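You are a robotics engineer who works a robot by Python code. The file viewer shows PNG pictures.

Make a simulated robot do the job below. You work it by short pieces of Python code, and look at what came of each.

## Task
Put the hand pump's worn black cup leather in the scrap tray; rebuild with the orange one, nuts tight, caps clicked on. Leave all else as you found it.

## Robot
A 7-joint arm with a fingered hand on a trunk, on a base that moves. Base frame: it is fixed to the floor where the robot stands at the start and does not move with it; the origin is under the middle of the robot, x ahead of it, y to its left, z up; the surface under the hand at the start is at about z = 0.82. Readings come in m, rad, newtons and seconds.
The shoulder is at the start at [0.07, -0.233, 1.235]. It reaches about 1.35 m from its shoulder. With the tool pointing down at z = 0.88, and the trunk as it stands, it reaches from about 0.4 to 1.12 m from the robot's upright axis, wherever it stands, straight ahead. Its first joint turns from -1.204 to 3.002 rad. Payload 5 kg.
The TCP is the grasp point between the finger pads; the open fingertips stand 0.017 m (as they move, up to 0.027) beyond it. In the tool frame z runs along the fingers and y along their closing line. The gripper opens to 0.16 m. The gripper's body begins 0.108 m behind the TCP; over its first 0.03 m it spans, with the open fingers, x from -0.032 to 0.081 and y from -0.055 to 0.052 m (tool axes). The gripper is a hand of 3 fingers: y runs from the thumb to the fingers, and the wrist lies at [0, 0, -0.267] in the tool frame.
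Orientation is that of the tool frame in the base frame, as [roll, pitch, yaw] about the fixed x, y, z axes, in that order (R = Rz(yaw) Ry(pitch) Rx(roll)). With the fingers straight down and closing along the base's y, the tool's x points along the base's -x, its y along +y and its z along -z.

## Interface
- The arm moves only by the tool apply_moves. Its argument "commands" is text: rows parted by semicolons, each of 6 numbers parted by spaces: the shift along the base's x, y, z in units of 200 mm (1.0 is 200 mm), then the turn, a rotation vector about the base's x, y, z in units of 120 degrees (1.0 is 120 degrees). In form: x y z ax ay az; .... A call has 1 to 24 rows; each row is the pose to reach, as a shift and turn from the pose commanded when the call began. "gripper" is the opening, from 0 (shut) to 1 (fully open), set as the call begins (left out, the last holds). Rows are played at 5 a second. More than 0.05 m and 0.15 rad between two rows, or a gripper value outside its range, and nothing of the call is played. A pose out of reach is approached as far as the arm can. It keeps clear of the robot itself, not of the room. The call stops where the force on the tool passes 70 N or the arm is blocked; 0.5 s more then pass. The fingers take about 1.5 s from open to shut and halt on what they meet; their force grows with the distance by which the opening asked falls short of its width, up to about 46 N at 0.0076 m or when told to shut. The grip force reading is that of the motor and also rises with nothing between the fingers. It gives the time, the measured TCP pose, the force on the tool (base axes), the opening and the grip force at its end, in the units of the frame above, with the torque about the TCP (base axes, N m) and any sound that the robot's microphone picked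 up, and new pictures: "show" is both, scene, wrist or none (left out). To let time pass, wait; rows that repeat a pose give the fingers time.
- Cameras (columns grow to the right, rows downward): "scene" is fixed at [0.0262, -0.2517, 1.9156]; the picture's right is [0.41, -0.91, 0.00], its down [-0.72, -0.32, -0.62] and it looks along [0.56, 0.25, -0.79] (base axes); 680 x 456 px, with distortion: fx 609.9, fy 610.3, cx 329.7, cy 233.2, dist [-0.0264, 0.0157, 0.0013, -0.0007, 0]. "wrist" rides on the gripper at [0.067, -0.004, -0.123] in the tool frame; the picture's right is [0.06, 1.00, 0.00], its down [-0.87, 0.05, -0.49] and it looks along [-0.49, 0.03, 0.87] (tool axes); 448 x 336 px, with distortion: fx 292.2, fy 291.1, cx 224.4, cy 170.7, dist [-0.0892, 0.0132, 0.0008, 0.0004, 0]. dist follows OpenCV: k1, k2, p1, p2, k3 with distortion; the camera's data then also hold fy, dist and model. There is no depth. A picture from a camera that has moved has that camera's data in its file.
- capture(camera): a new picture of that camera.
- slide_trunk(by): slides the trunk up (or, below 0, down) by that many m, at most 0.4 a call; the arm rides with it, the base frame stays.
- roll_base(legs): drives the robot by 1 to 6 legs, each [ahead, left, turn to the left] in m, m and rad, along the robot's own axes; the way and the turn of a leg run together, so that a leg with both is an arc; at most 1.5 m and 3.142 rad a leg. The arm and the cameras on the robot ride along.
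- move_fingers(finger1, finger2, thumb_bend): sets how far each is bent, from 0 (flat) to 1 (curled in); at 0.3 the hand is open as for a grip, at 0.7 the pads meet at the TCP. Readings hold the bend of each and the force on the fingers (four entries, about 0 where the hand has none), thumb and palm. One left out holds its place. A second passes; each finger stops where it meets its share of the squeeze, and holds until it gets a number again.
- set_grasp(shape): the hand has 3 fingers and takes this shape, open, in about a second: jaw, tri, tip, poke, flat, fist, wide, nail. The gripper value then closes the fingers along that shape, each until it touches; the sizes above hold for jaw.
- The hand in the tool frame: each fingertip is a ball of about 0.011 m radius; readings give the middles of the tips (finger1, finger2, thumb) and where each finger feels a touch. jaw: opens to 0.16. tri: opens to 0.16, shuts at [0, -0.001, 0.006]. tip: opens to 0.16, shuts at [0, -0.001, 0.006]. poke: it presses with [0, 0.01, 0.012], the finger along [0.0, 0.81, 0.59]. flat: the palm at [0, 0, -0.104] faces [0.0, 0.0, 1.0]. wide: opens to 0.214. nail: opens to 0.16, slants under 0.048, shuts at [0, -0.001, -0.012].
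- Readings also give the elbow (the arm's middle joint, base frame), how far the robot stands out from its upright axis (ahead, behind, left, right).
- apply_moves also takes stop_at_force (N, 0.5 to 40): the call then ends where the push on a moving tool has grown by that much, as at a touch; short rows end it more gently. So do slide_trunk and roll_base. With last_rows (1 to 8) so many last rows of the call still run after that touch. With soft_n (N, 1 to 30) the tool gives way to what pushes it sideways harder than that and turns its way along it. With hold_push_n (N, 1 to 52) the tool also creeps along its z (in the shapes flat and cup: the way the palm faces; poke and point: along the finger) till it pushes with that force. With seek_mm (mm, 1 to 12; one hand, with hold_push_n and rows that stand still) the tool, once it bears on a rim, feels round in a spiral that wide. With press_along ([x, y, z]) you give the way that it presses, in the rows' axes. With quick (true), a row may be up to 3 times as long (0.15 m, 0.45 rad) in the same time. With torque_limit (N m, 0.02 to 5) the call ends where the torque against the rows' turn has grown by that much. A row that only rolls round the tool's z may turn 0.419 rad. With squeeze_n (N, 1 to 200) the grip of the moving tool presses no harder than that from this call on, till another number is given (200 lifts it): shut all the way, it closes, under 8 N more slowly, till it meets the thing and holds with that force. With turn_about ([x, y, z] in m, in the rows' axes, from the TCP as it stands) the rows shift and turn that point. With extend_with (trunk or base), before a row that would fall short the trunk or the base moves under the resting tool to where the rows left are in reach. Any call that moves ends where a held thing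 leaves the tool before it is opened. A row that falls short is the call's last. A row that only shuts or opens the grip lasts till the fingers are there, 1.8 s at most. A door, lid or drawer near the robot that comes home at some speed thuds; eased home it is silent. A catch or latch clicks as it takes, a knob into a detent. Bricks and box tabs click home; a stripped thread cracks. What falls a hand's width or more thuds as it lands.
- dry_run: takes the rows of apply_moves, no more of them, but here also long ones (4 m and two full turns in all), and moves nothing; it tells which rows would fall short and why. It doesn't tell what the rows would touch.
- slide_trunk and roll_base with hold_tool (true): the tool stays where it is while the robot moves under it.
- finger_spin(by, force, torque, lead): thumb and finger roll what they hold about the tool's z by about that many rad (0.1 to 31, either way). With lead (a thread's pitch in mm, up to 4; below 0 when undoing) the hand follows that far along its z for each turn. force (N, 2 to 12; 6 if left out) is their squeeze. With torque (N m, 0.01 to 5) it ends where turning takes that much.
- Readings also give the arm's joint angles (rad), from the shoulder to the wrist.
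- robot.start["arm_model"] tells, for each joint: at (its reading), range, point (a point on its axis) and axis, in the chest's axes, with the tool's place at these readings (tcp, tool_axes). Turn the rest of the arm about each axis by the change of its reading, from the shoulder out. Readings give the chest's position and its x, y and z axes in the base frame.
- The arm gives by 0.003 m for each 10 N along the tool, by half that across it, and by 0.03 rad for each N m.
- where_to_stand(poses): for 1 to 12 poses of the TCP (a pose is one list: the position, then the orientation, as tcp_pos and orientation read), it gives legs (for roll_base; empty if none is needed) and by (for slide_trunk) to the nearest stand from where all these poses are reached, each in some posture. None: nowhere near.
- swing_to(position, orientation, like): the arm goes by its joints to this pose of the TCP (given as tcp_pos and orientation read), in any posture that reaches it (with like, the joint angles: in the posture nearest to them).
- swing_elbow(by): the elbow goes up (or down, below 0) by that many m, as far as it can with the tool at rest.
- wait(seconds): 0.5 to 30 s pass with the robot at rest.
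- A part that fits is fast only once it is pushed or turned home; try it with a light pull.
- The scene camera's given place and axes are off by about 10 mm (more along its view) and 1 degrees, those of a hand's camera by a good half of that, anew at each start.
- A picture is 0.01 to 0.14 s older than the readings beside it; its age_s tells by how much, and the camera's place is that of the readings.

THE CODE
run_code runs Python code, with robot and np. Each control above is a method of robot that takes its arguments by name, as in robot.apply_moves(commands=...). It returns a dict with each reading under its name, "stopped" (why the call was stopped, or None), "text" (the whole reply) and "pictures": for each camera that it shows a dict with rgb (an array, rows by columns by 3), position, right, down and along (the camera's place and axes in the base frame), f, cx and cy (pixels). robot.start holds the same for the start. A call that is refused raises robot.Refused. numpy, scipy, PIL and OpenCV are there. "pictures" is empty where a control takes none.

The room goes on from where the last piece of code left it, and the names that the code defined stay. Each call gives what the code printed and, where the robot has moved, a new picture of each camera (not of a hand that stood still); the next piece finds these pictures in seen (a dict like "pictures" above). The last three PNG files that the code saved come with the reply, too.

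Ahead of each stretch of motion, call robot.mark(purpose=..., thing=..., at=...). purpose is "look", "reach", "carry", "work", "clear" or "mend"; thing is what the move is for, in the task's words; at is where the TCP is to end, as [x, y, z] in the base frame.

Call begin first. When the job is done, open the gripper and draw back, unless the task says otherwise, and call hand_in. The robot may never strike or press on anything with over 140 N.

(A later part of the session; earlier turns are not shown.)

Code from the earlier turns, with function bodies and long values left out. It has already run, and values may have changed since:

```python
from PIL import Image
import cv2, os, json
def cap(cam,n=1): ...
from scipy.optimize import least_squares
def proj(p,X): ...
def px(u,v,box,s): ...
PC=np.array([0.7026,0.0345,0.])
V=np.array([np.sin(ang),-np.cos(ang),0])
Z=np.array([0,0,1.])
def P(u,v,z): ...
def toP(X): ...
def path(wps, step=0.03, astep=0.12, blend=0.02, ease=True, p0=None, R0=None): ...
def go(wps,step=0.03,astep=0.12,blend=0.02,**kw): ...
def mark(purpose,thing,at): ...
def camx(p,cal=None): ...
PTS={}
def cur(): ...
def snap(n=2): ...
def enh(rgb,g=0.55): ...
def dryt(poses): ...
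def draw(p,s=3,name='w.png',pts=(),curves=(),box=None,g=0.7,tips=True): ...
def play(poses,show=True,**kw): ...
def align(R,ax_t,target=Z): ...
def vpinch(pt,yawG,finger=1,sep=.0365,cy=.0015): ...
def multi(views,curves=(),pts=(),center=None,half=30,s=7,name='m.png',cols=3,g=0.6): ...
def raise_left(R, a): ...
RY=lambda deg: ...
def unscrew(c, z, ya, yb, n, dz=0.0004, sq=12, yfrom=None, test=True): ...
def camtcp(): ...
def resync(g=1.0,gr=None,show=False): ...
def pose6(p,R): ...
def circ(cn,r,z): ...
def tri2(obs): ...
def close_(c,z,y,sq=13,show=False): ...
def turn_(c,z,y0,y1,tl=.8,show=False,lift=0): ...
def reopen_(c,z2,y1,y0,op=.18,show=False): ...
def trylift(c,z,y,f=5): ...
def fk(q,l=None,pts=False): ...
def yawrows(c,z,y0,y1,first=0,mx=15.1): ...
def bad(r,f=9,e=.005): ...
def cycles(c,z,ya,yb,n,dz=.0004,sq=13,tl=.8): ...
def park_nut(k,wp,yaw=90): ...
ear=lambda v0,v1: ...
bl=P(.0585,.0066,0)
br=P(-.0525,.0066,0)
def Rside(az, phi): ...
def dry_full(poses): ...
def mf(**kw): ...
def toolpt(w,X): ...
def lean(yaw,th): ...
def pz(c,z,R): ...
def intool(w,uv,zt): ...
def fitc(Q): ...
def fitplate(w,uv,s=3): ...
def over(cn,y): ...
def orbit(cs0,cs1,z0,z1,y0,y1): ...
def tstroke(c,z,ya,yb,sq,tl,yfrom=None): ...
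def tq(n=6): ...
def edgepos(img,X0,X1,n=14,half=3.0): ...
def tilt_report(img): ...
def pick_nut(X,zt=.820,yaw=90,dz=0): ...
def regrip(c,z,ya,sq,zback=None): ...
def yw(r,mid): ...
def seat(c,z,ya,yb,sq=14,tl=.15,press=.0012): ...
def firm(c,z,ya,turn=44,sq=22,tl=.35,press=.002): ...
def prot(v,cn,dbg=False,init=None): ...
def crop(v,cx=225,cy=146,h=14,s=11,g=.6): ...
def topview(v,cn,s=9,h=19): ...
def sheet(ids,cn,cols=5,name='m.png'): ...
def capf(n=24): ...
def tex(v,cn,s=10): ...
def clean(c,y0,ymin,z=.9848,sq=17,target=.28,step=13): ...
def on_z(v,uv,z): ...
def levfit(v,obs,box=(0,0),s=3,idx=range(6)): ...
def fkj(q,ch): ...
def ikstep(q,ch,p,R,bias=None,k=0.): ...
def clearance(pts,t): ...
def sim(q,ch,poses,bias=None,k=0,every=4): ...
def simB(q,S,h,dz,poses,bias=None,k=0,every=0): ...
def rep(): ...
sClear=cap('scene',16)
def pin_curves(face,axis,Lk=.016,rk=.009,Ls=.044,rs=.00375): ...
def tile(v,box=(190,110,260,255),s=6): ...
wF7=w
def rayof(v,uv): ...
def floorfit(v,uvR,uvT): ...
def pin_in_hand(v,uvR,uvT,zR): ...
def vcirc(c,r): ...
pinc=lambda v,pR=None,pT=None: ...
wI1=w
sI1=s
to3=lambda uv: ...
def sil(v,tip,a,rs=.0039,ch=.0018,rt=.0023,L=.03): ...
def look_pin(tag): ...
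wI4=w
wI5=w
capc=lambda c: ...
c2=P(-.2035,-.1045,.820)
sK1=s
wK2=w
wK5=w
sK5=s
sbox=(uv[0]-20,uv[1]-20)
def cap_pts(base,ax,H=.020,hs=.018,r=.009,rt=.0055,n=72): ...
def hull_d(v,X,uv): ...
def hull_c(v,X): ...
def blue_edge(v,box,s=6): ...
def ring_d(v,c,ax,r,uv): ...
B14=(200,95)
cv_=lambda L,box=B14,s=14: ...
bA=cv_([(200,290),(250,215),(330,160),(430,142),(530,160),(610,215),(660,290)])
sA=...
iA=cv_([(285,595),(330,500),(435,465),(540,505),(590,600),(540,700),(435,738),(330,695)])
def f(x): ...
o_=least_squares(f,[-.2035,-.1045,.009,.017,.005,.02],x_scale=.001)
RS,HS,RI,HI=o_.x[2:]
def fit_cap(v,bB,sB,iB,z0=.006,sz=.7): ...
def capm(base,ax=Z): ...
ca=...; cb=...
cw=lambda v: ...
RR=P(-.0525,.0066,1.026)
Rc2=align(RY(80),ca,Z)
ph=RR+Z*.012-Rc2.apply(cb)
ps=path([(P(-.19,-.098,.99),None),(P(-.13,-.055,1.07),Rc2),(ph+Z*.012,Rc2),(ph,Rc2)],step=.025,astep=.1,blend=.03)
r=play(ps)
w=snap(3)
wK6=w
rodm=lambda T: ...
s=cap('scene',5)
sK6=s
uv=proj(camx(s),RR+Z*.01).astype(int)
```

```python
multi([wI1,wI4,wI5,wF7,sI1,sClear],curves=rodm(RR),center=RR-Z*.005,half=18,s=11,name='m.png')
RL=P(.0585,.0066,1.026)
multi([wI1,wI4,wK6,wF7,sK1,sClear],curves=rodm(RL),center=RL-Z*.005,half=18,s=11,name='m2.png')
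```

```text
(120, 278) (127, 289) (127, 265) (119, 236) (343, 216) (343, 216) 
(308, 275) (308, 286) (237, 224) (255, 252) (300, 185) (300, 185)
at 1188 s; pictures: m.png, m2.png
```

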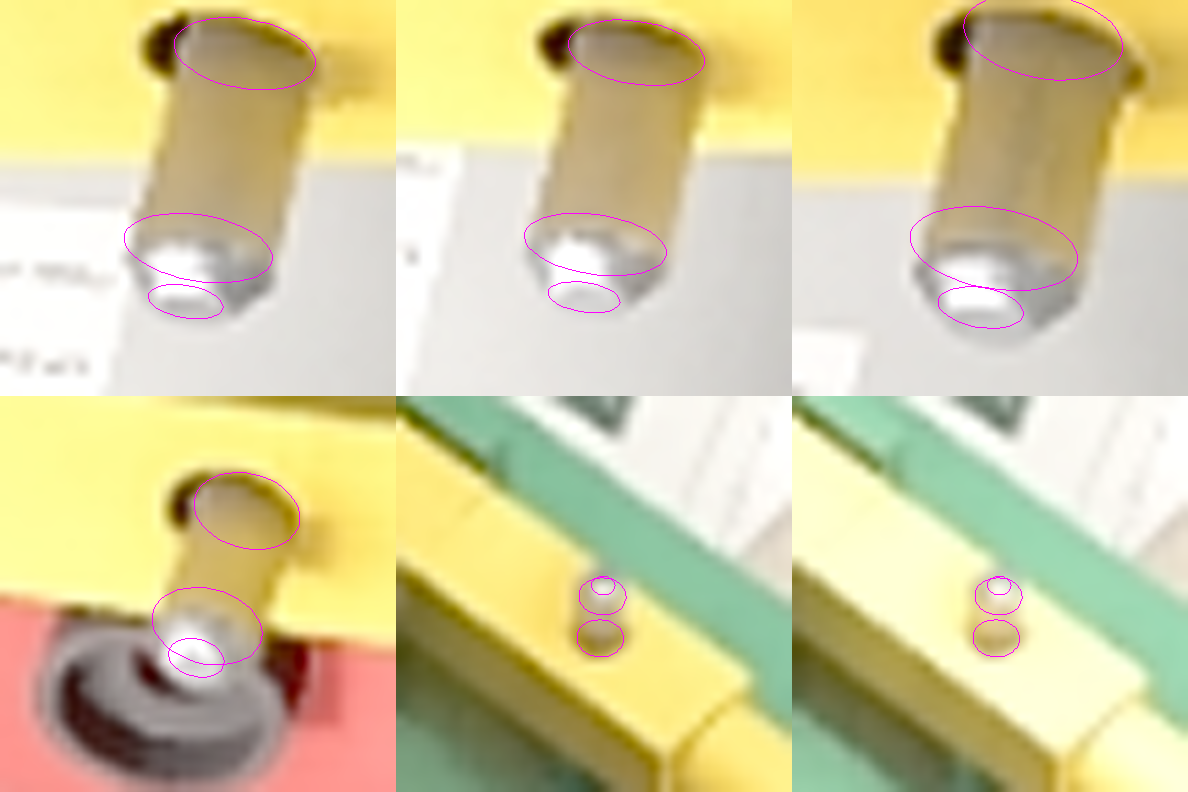

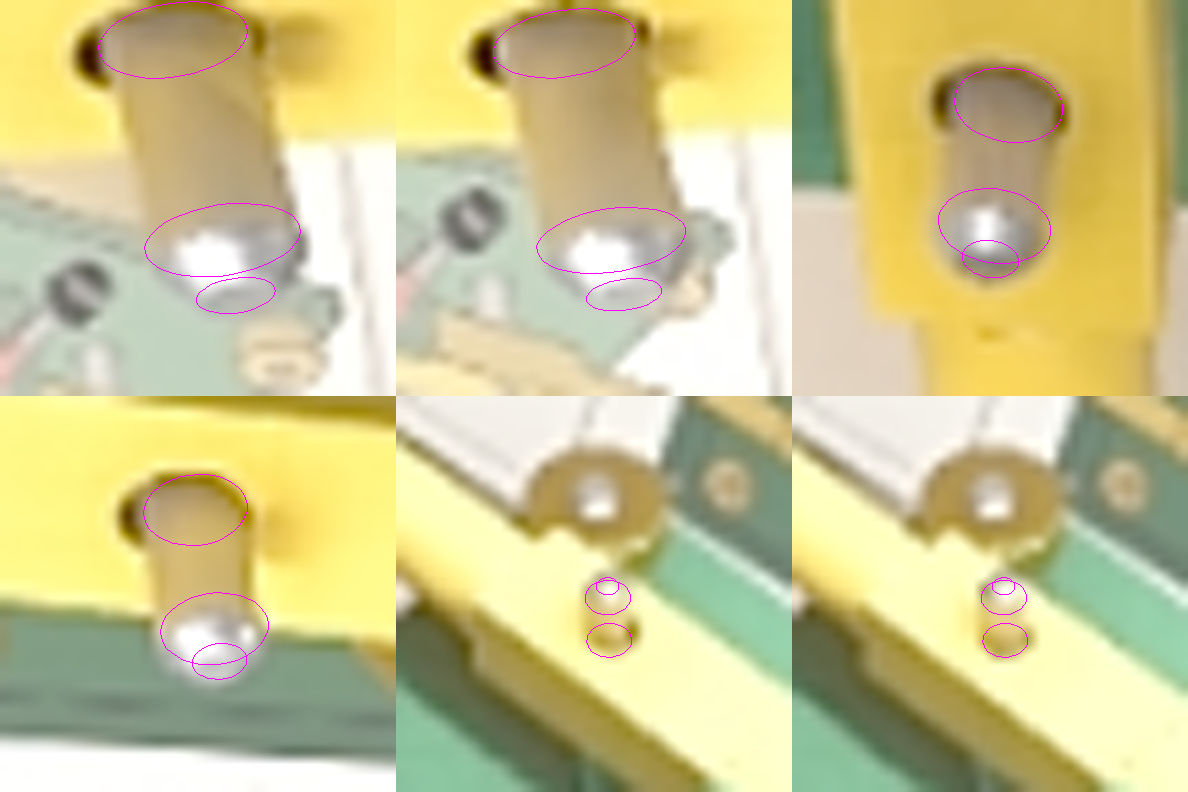

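```python
p0,R0=cur(); pe=P(-.0526,.0069,1.0105)-R0.apply(cb)
mark('carry','cap (right)',pe)
ps=[(np.r_[pe[:2],z],R0) for z in np.linspace(p0[2],pe[2],10)[1:]]
r=play(ps,stop_at_force=3)
print(r['bend'],np.round(np.array(r['fingertips'])*1000,1).tolist(),'cap base',(toP(cur()[0]+R0.apply(cb))*1000).round(1))
def look_cap(T):
    w=snap(3); w['tcp'],w['R']=w['cmd']
    draw(w,8,'w2.png',curves=cw(w)+rodm(T),box=(175,70,295,190),tips=False,g=.6)
    s=cap('scene',5); uv=proj(camx(s),T).astype(int); draw(s,16,'s.png',curves=cw(w)+rodm(T),box=(uv[0]-22,uv[1]-22,uv[0]+22,uv[1]+22)); return w,s
wK7,sK7=look_cap(RR)
```

```text
t=1190.0 P [ -49.5   11.6 1032.1] cmd [ -49.8   11.1 1032.3] yaw 80.4 dR [-0.001 -0.    -0.001] F [ 0.8 -0.1  1.8] T [ 0.03 -0.   -0.01] op 0.0193 ff 5.5 [5.6, 0.1, 0.0, 0.1, 5.7, 0.1] | stop: None
    ['touch: [[0.0098, 0.0131, 0.0076], -, [0.0017, -0.0046, 0.006]]', "joints allow a turn about the tool's z of: [2.443, -3.665]"]
[0.67, 0.42, 0.7] [[14.5, 17.8, 4.2], [-15.3, 66.6, 5.9], [0.1, -13.4, 8.4]] cap base [ -52.6    6.9 1010.5]
   cam-tcp [ -48.6   11.7 1032. ]
at 1190 s; pictures: scene, wrist, w2.png, s.png
```

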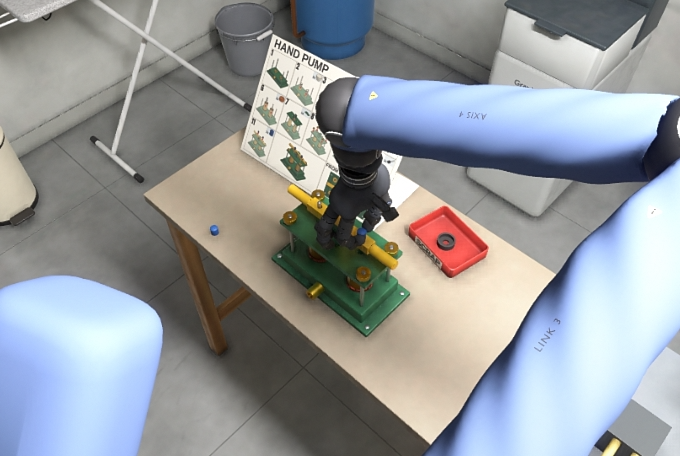

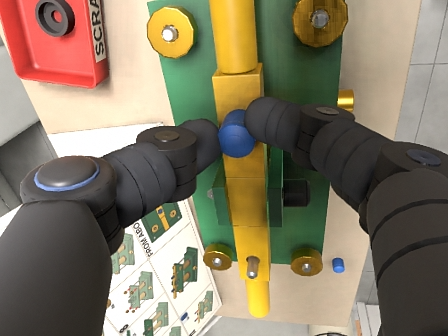

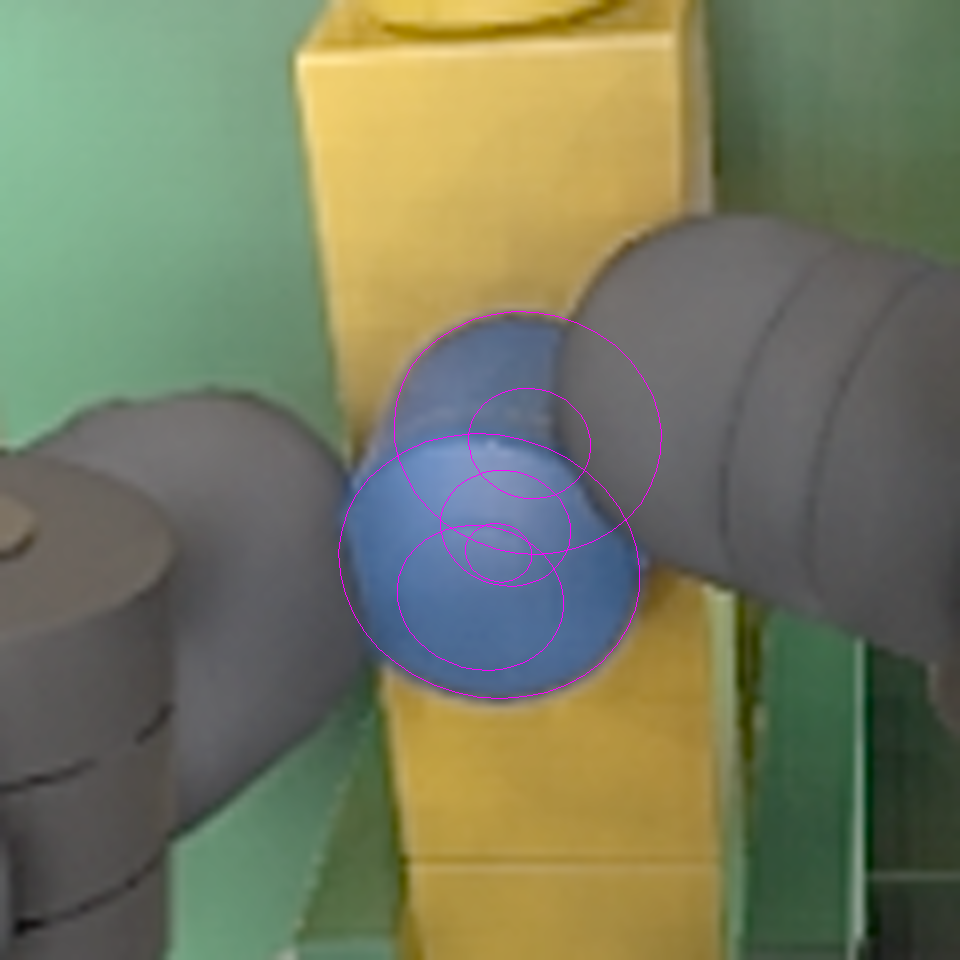

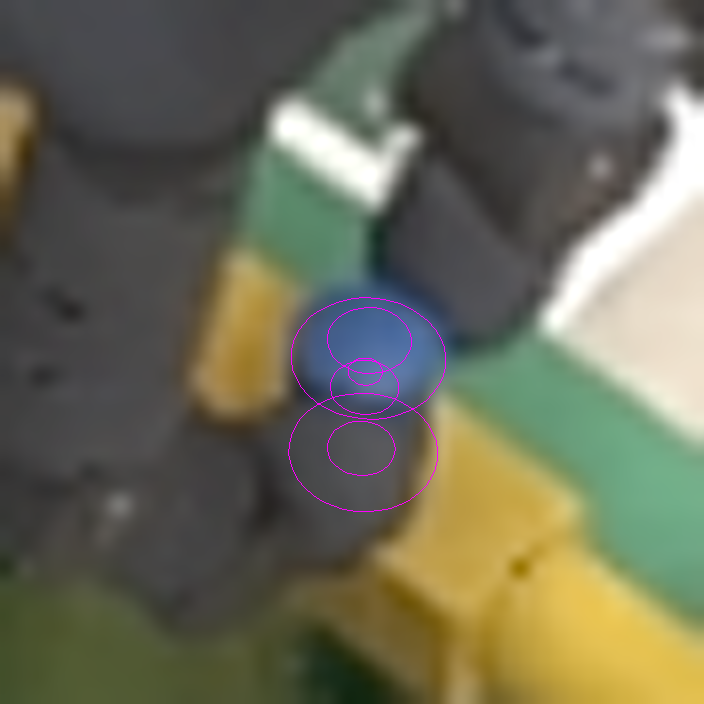

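```python
p0,R0=cur(); mark('work','cap (right)',p0-Z*.005)
r=play([(p0-Z*k,R0) for k in (.001,.002,.003,.004,.005)],stop_at_force=9)
print(r['bend'],np.round(np.array(r['fingertips'])*1000,1).tolist(),'cap base',(toP(cur()[0]+R0.apply(cb))*1000).round(1))
wK8,sK8=look_cap(RR)
```

```text
t=1191.2 P [ -49.4   11.4 1029.3] cmd [ -49.8   11.1 1027.3] yaw 80.4 dR [-0.001 -0.    -0.001] F [ 0.5 -0.7  7. ] T [ 0.06 -0.   -0.03] op 0.0194 ff 8.4 [9.0, 0.0, 0.1, 0.1, 6.8, 0.0] | stop: None
    ['touch: [[0.0124, 0.0126, 0.0104], -, [0.0023, -0.0034, 0.005]]', "joints allow a turn about the tool's z of: [2.443, -3.665]", 'heard: snap']
[0.68, 0.42, 0.7] [[14.9, 17.8, 3.2], [-15.3, 66.6, 5.9], [0.1, -13.4, 8.4]] cap base [ -52.6    6.9 1005.5]
   cam-tcp [ -49.6   11.3 1030.9]
at 1191 s; pictures: scene, wrist, w2.png, s.png
```

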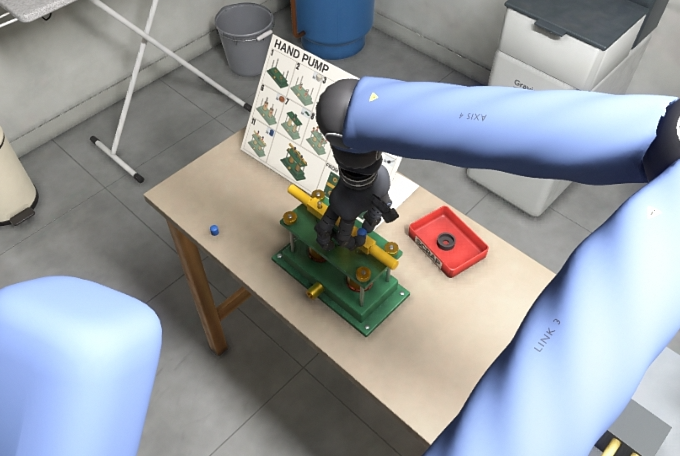

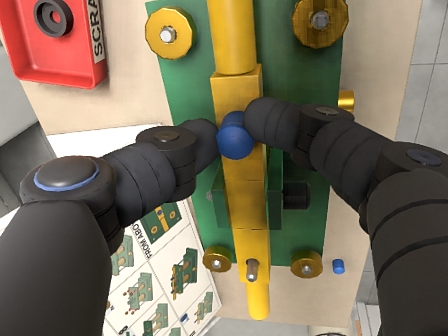

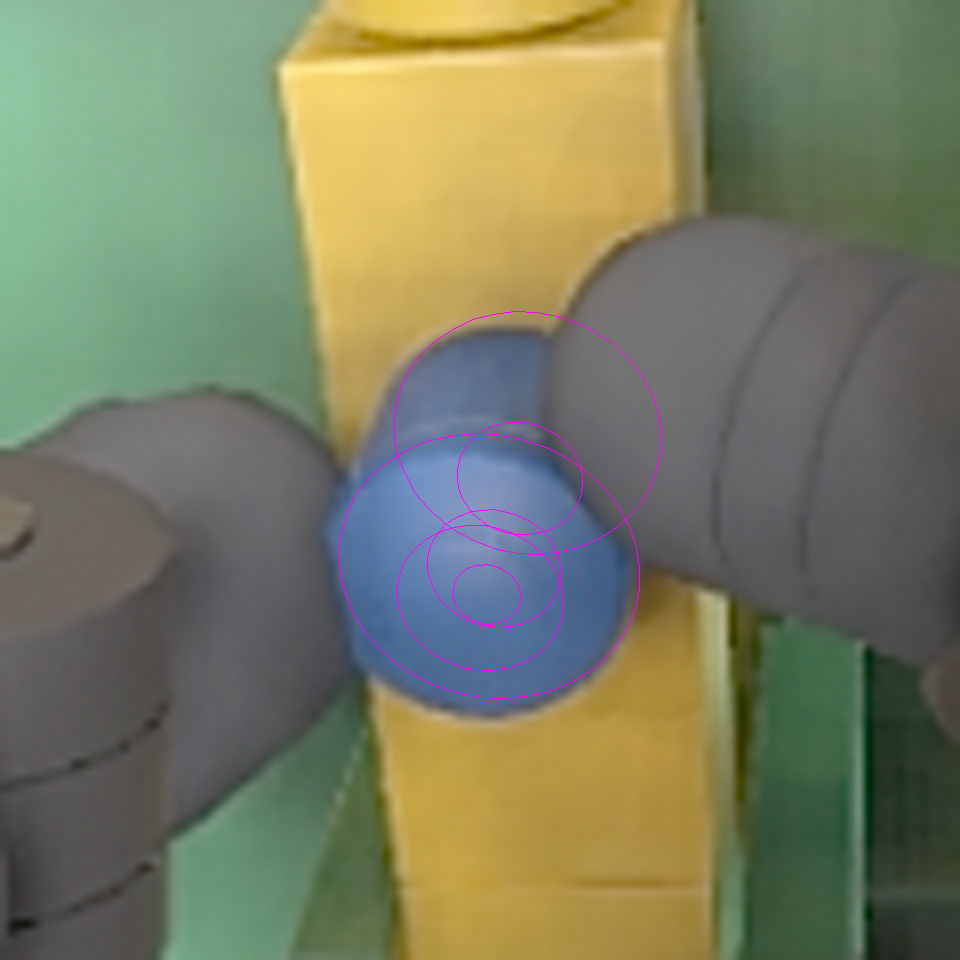

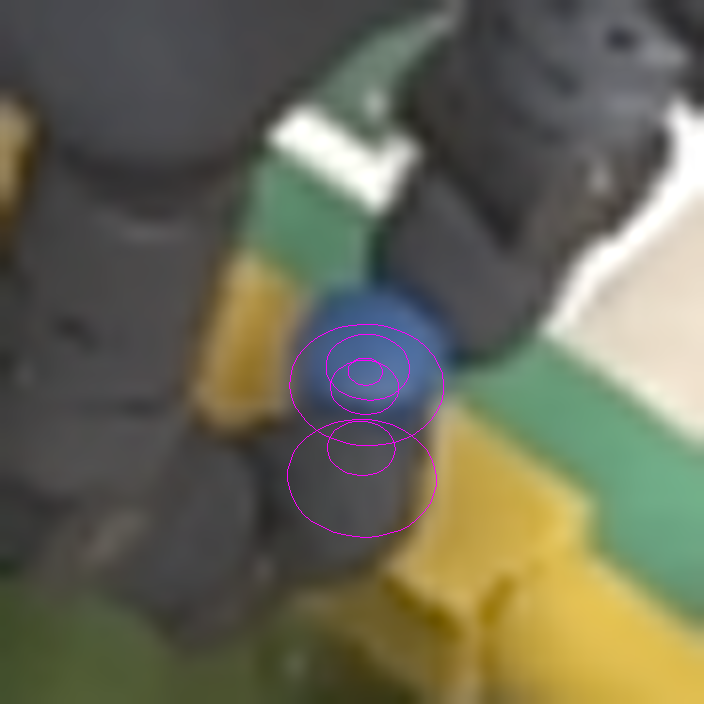

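```python
p0,R0=cur()
r=play([(p0+Z*k,R0) for k in (.003,.005,.0068,.0068,.0068)])
print(r['bend'],np.round(np.array(r['fingertips'])*1000,1).tolist())
wK9,sK9=look_cap(RR)
```

```text
t=1192.2 P [ -50.9   11.7 1032.3] cmd [ -49.8   11.1 1034.1] yaw 80.4 dR [-0.002  0.002 -0.001] F [ 0.9  0.3 -3.1] T [-0.02  0.02  0.04] op 0.0196 ff 5.2 [4.8, 0.0, 0.0, 0.0, 4.7, 0.0] | stop: None
    ['mean force: [-0.05, 0.4, -3.85]', 'touch: [[0.01, 0.0118, 0.0048], -, [0.002, -0.004, 0.0074]]', "joints allow a turn about the tool's z of: [2.443, -3.665]"]
[0.67, 0.42, 0.7] [[14.0, 18.9, 3.7], [-15.3, 66.6, 5.9], [0.1, -13.4, 8.4]]
   cam-tcp [ -49.1   12.1 1033.3]
at 1192 s; pictures: scene, wrist, w2.png, s.png
```

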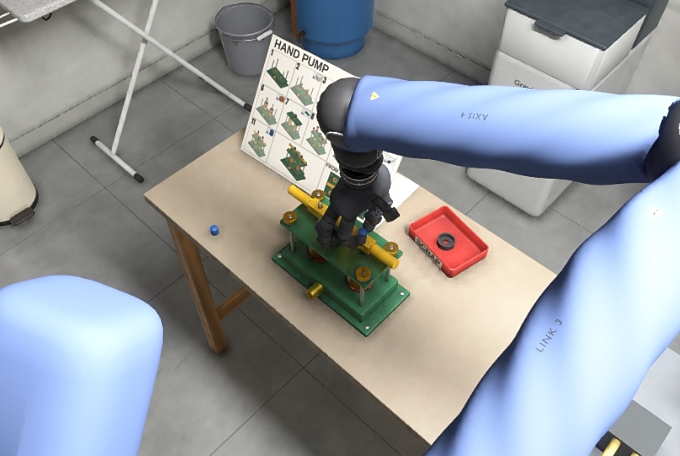

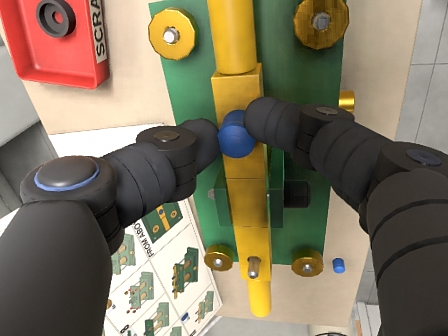

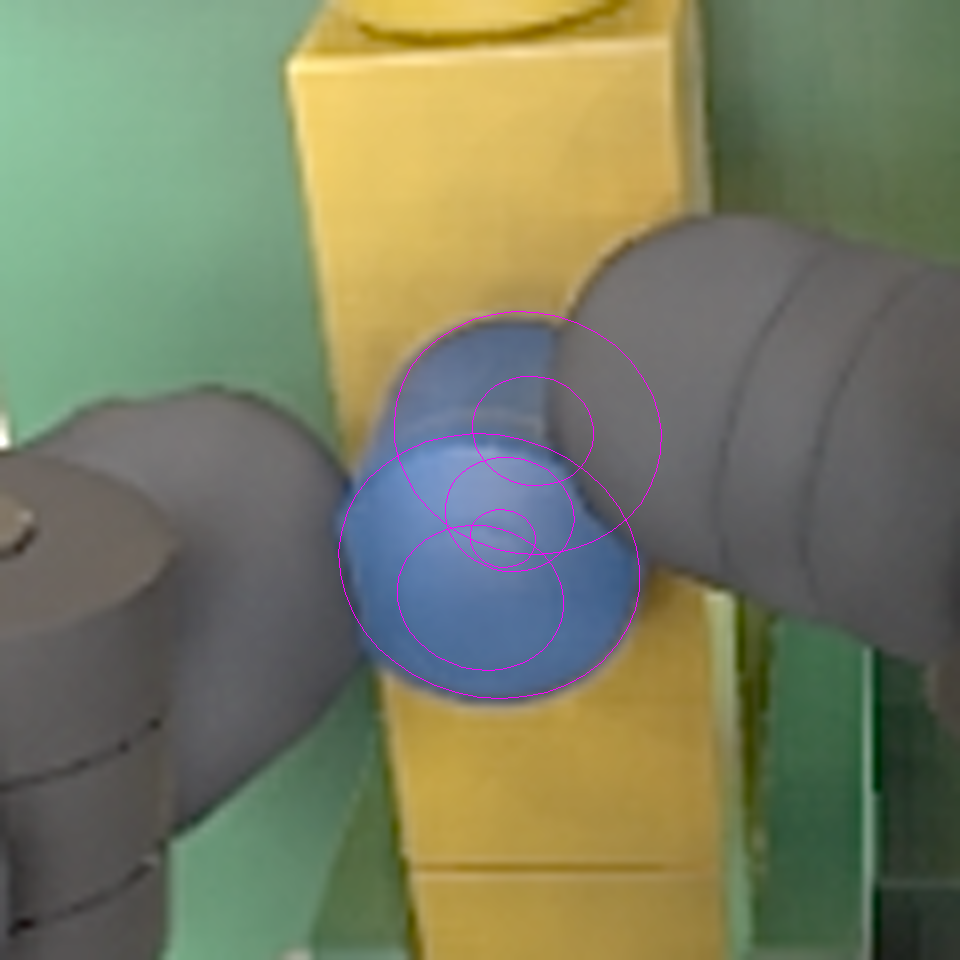

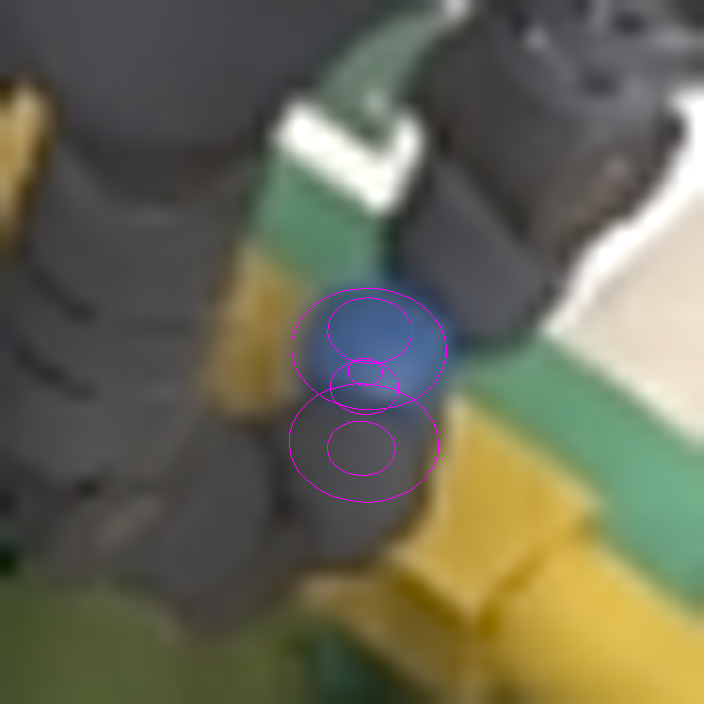

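```python
mark('clear','cap (right)',cur()[0]+Z*.04)
r=mf(finger1=.61,thumb_bend=.61)
def blue_c(v,c,half=14):
    uv=proj(camx(v),c).astype(int); im=v['rgb'][uv[1]-half:uv[1]+half,uv[0]-half:uv[0]+half].astype(float)
    b=(im[...,2]-im[...,0])/(im.sum(2)+30); wgt=np.clip((b-.02)/.1,0,1); yy,xx=np.mgrid[:2*half,:2*half]
    return np.array([(wgt*xx).sum()/wgt.sum()+uv[0]-half,(wgt*yy).sum()/wgt.sum()+uv[1]-half])
for v in (sK6,wK6,wK7):
    uv=blue_c(v,P(.295,-.105,.83)); o,d=rayof(v,uv); print((toP(o+d*(.8295-o[2])/d[2])*1000).round(1))
s=cap('scene',5)
Image.fromarray(np.hstack([cv2.resize(enh(q['rgb'],.8)[175:345,260:420],None,fx=5,fy=5,interpolation=cv2.INTER_CUBIC) for q in (sClear,s)])).save('m.png')
```

```text
t=1193.1 P [ -49.9   12.  1032.8] cmd [ -49.8   11.1 1034.1] yaw 80.4 dR [-0.001 -0.    -0.001] F [ 0.7  0.8 -0.9] T [-0.01 -0.01  0.01] op 0.0479 ff 0.1 [0.0, 0.0, 0.0, 0.0, 0.0, 0.1] | stop: None
    ['mean force: [-0.14, 0.19, -1.16]']
    bend [0.6, 0.42, 0.61] tips [[15.4, 30.4, 5.6], [-15.3, 66.6, 5.9], [-0.3, -30.9, 4.5]]
Traceback (most recent call last):
  File "code300", line 8, in <module>
    uv=blue_c(v,P(.295,-.105,.83)); o,d=rayof(v,uv); print((toP(o+d*(.8295-o[2])/d[2])*1000).round(1))
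                                        ~~~~~^^^^^^
  File "code274", line 2, in rayof
    cam=camx(v); X=on_z(v,uv,cam['position'][2]-.15); o=np.array(cam['position']); d=X-o; return o,d/np.linalg.norm(d)
                   ~~~~^^^^^^^^^^^^^^^^^^^^^^^^^^^^^
  File "code254", line 5, in on_z
    return np.r_[least_squares(f,v['tcp'][:2],x_scale=.001).x,z]
                                 ~^^^^^^^
KeyError: 'tcp'
at 1193 s; pictures: scene, wrist
```

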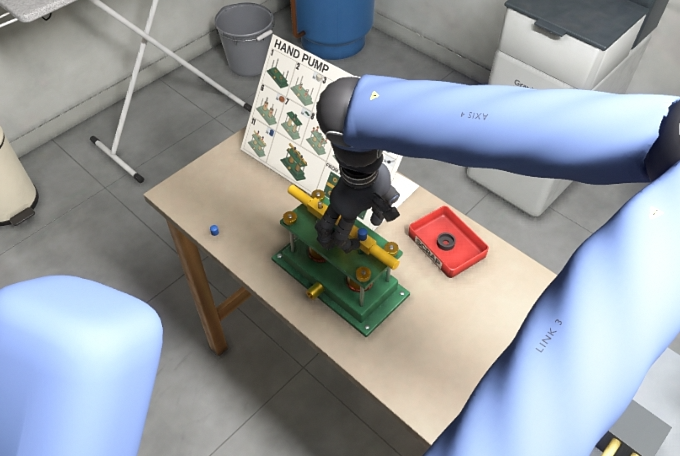

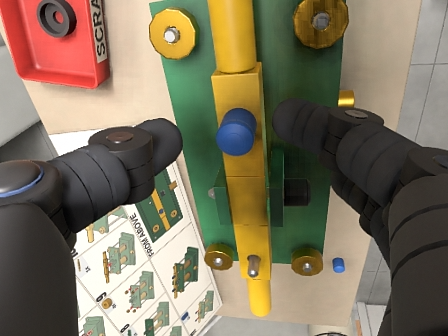

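```python
def on_z2(v,uv,z):
    cam=camx(v); return np.r_[least_squares(lambda q:proj(cam,np.r_[q,z])-uv,PC[:2],x_scale=.001).x,z]
for v in (sK6,wK6,wK7):
    uv=blue_c(v,P(.295,-.105,.83)); print((toP(on_z2(v,uv,.8295))*1000).round(1))
uv=blue_c(sClear,c2+Z*.01); print('ref',(toP(on_z2(sClear,uv,.8295))*1000).round(1))
s=cap('scene',5)
Image.fromarray(np.hstack([cv2.resize(enh(q['rgb'],.8)[175:345,260:420],None,fx=5,fy=5,interpolation=cv2.INTER_CUBIC) for q in (sClear,s)])).save('m.png')
w=snap(3); w['tcp'],w['R']=w['cmd']; wK10=w
draw(w,3,'w.png',curves=capm(P(-.0525,.0066,1.0114))+rodm(RL),pts=[PTS[k] for k in ('A','B','C','D','eR2','eL2','lNR','lFR')],tips=False)
```

```text
[296.8 -98.6 829.5]
[ 297.3 -102.5  829.5]
[ 295.9 -102.6  829.5]
ref [-202.8 -103.9  829.5]
   cam-tcp [ -49.2   12.7 1034.6]
at 1193 s; pictures: m.png, w.png
```

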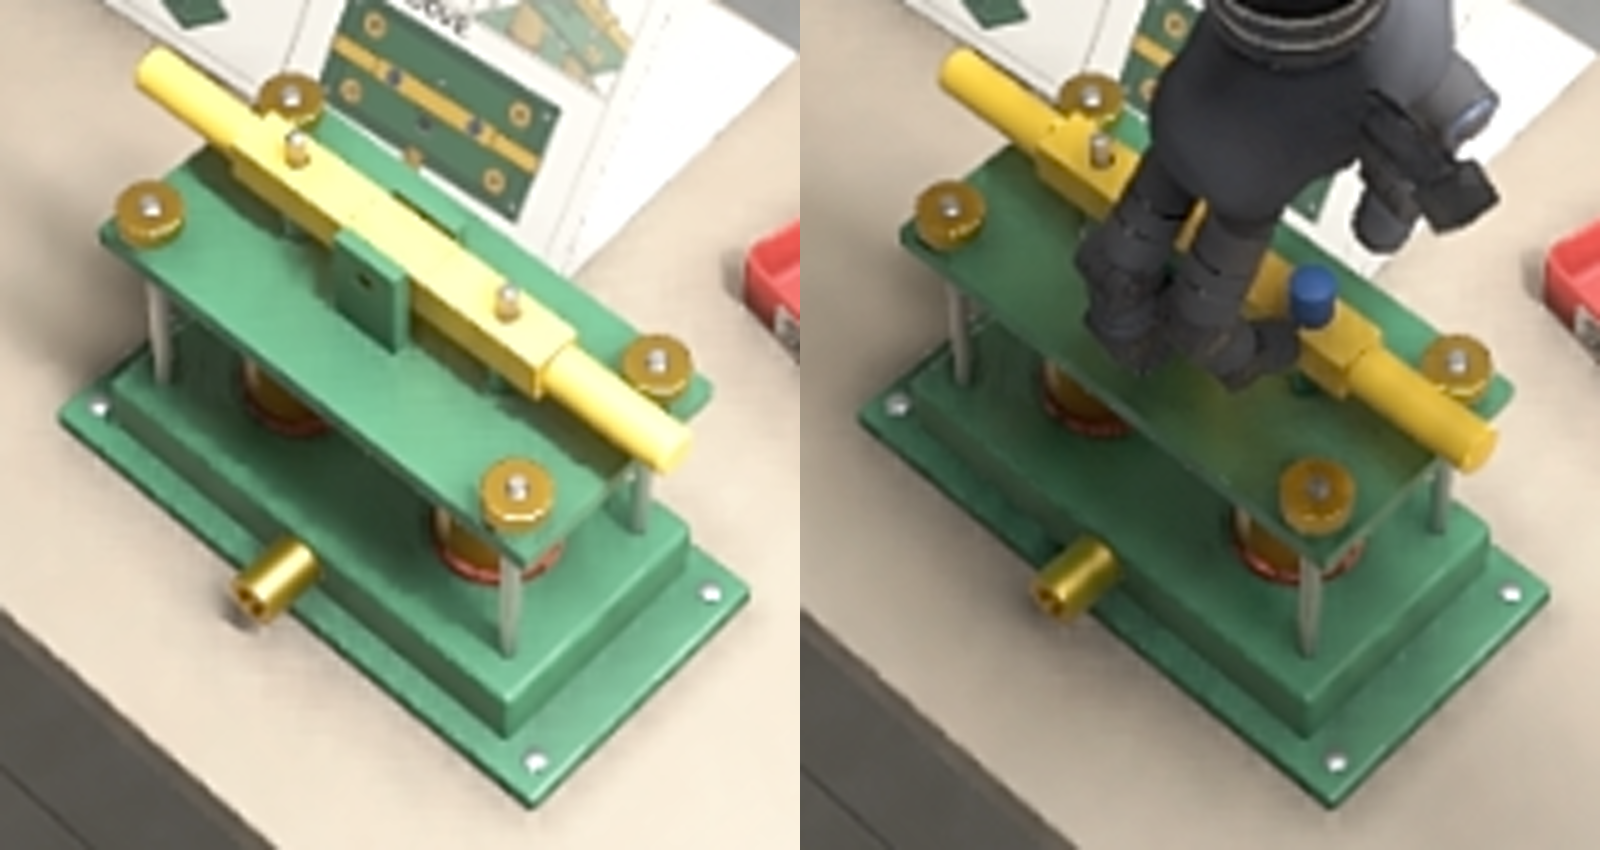

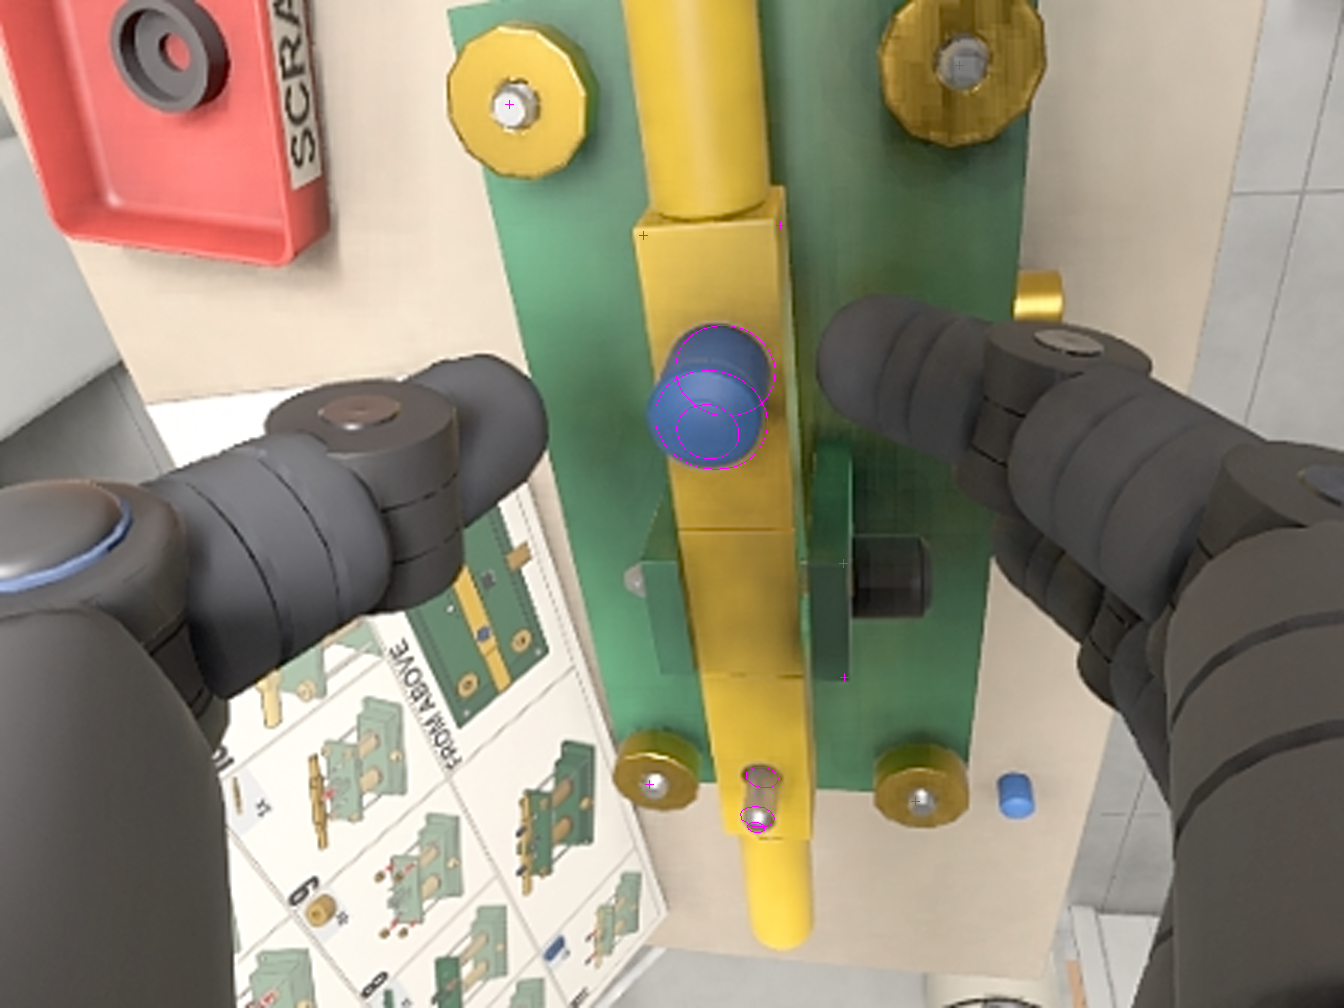

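```python
c1=P(.2965,-.1005,.820)
pg,Rg=vpinch(c1+Z*.0153,np.radians(90)); print((toP(pg)*1000).round(1))
p0,R0=cur(); ph=pg+Z*.028
ps=path([(p0+Z*.045,R0),(P(.19,-.07,1.065),Rg),(P(.295,-.095,.95),Rg),(ph,Rg)],step=.03,astep=.1,blend=.025)
print(len(ps),dryt(ps[:24]))
mark('reach','cap (left)',pg)
r=play(ps)
w=snap(3); w['tcp'],w['R']=w['cmd']; wL1=w
draw(w,3,'w.png',curves=capm(c1))
draw(w,14,'w2.png',curves=capm(c1),box=(195,75,265,145),tips=False,g=.6)
s=cap('scene',4); sL1=s; draw(s,8,'s.png',box=(280,170,410,280))
```

```text
[302.7 -96.1 840.8]
20 every row is in reach
t=1198.1 P [303.7 -95.6 867.2] cmd [302.7 -96.1 868.8] yaw 65.8 dR [-0.001  0.002  0.002] F [-0.5 -0.   0.4] T [-0.    0.02  0.  ] op 0.0458 ff 0.1 [0.0, 0.0, 0.0, 0.0, 0.1, 0.0] | stop: None
    ["joints allow a turn about the tool's z of: [2.269, -4.014]"]
   cam-tcp [304.1 -94.4 870.1]
at 1198 s; pictures: scene, wrist, w.png, w2.png, s.png
```

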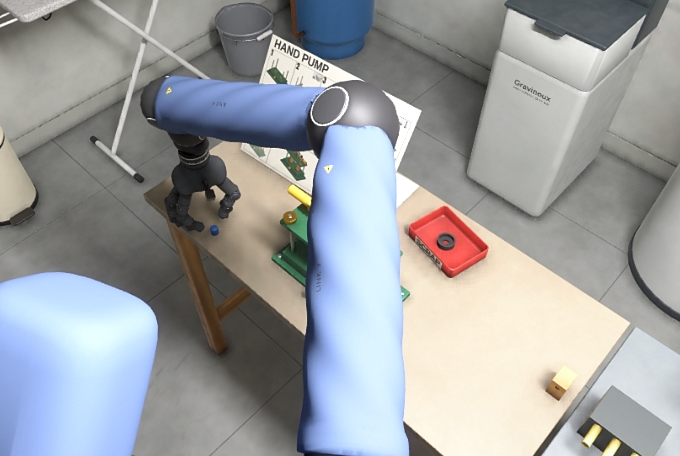

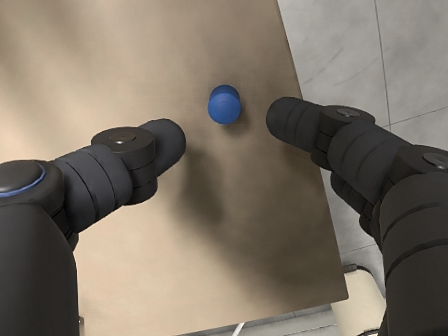

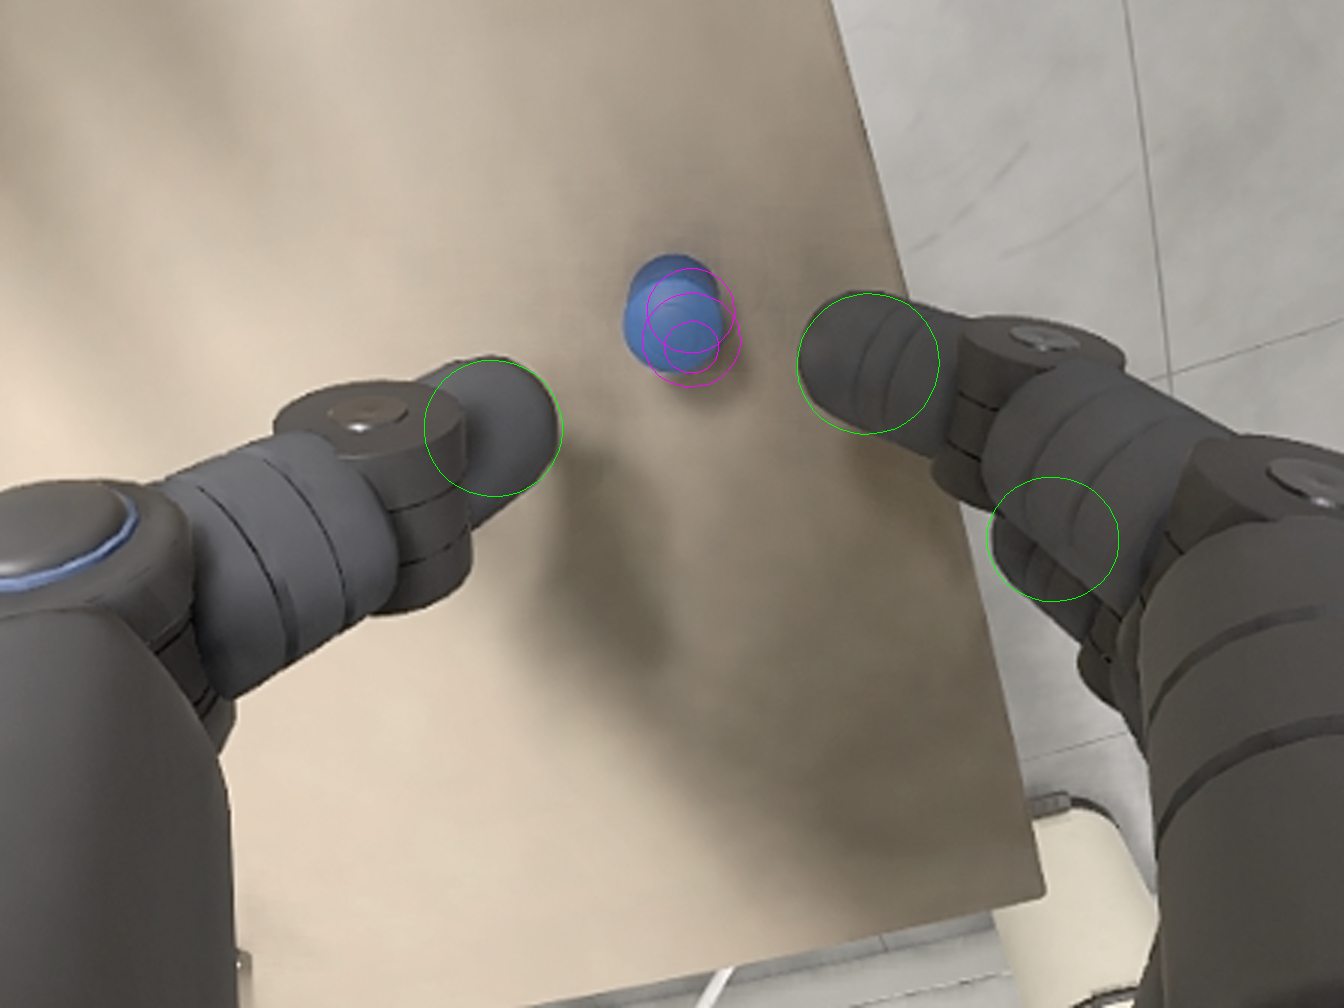

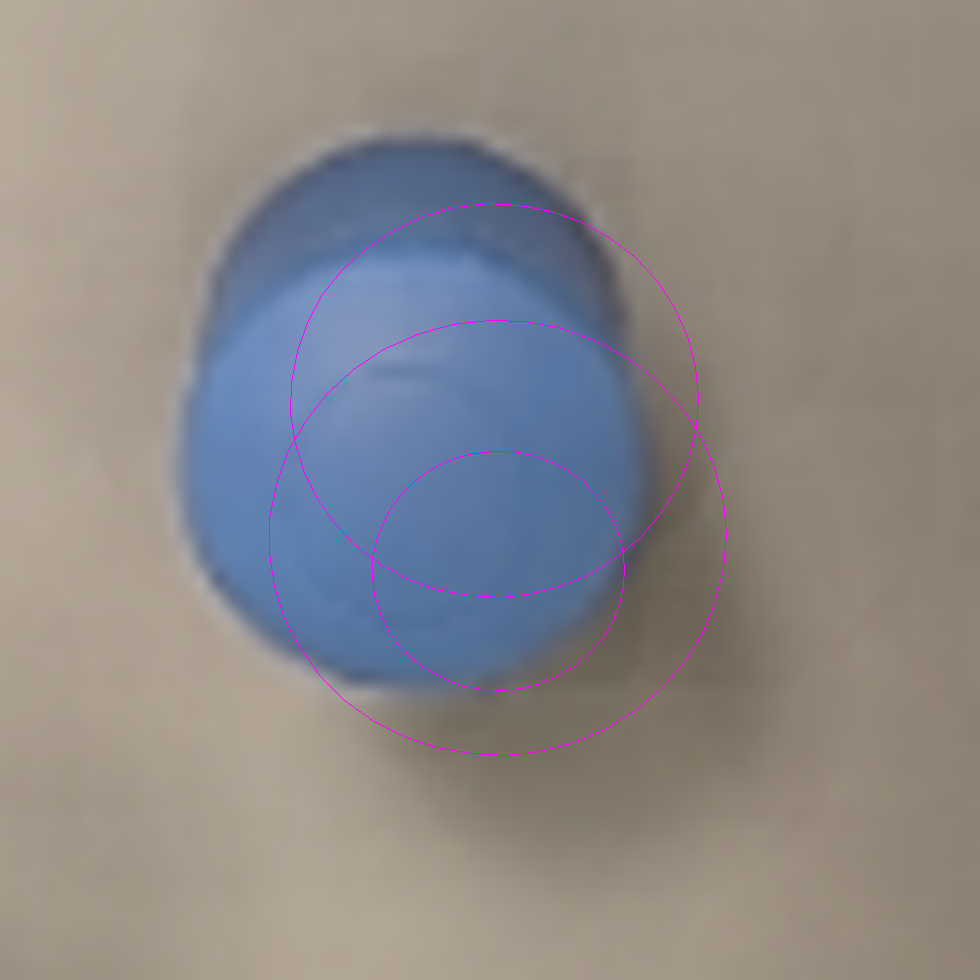

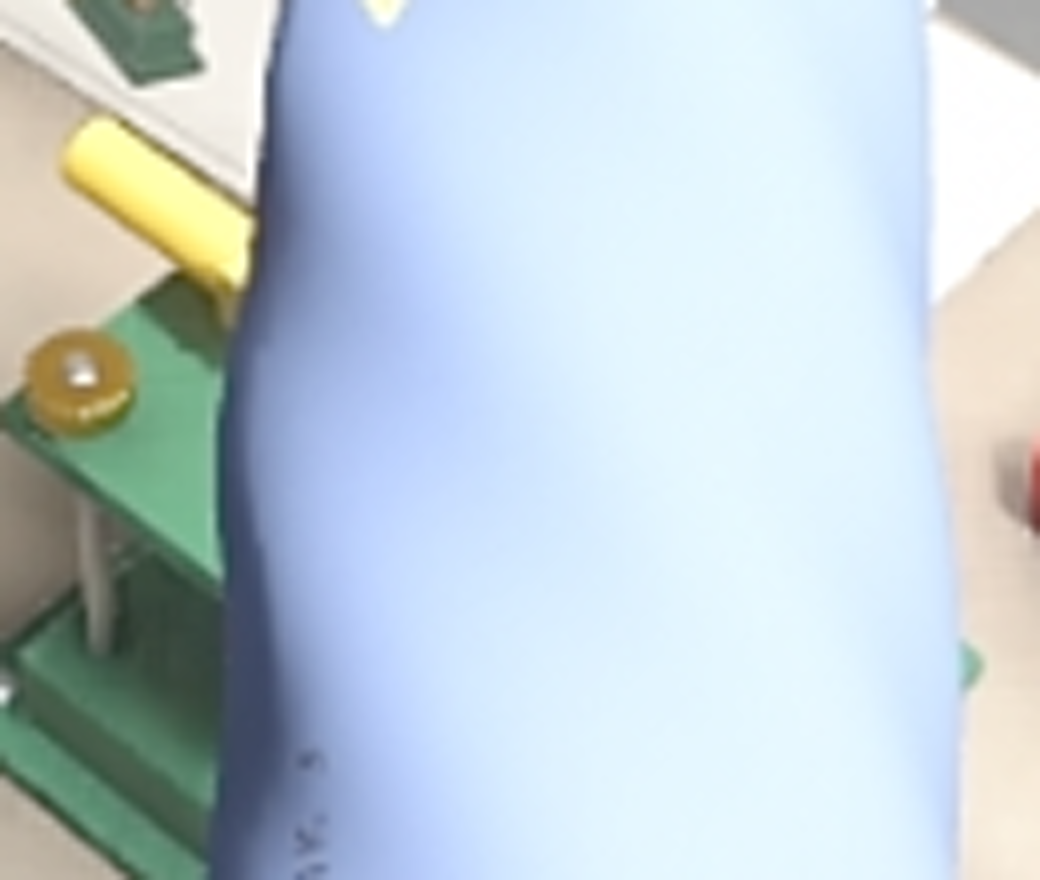

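```python
Bx=(195,75)
bA=cv_([(225,250),(280,182),(350,145),(420,135),(500,152),(570,200),(618,280)],Bx)
sA=cv_([(180,460),(200,550),(270,642),(350,682),(420,690),(520,668),(610,595),(648,480),(540,285),(420,248),(300,280)],Bx)
o_=least_squares(lambda x:np.r_[ring_d(wL1,P(x[0],x[1],.82),Z,RS-.0002,bA),ring_d(wL1,P(x[0],x[1],.82+HS),Z,RS,sA)],[.2965,-.1],x_scale=.001); print(o_.x*1000,o_.fun.round(2))
c1=P(*o_.x,.82)
pg,Rg=vpinch(c1+Z*.0153,np.radians(90),cy=.001); print((toP(pg)*1000).round(1))
r=go([(pg+Z*.015,Rg),(pg,Rg)],step=.008,blend=.005,stop_at_force=2.5)
w=snap(3); w['tcp'],w['R']=w['cmd']; wL2=w
draw(w,6,'w.png',curves=capm(c1),box=(130,70,330,230))
```

```text
[292.7106 -98.4316] [ 0.29  0.2   0.11  0.07  0.05  0.06  0.12  0.14  0.    0.06  0.07  0.04  0.13  0.22  0.15 -0.05 -0.03 -0.14]
[299.1 -94.4 840.8]
t=1199.8 P [299.1 -94.2 839.3] cmd [299.1 -94.4 840.8] yaw 65.9 dR [0.001 0.002 0.004] F [ 0.5  0.5 -0.1] T [0.01 0.04 0.01] op 0.0458 ff 0.1 [0.1, 0.0, 0.0, 0.0, 0.0, 0.0] | stop: None
    ["joints allow a turn about the tool's z of: [2.269, -4.014]"]
   cam-tcp [301.1 -92.7 841. ]
at 1200 s; pictures: scene, wrist, w.png
```

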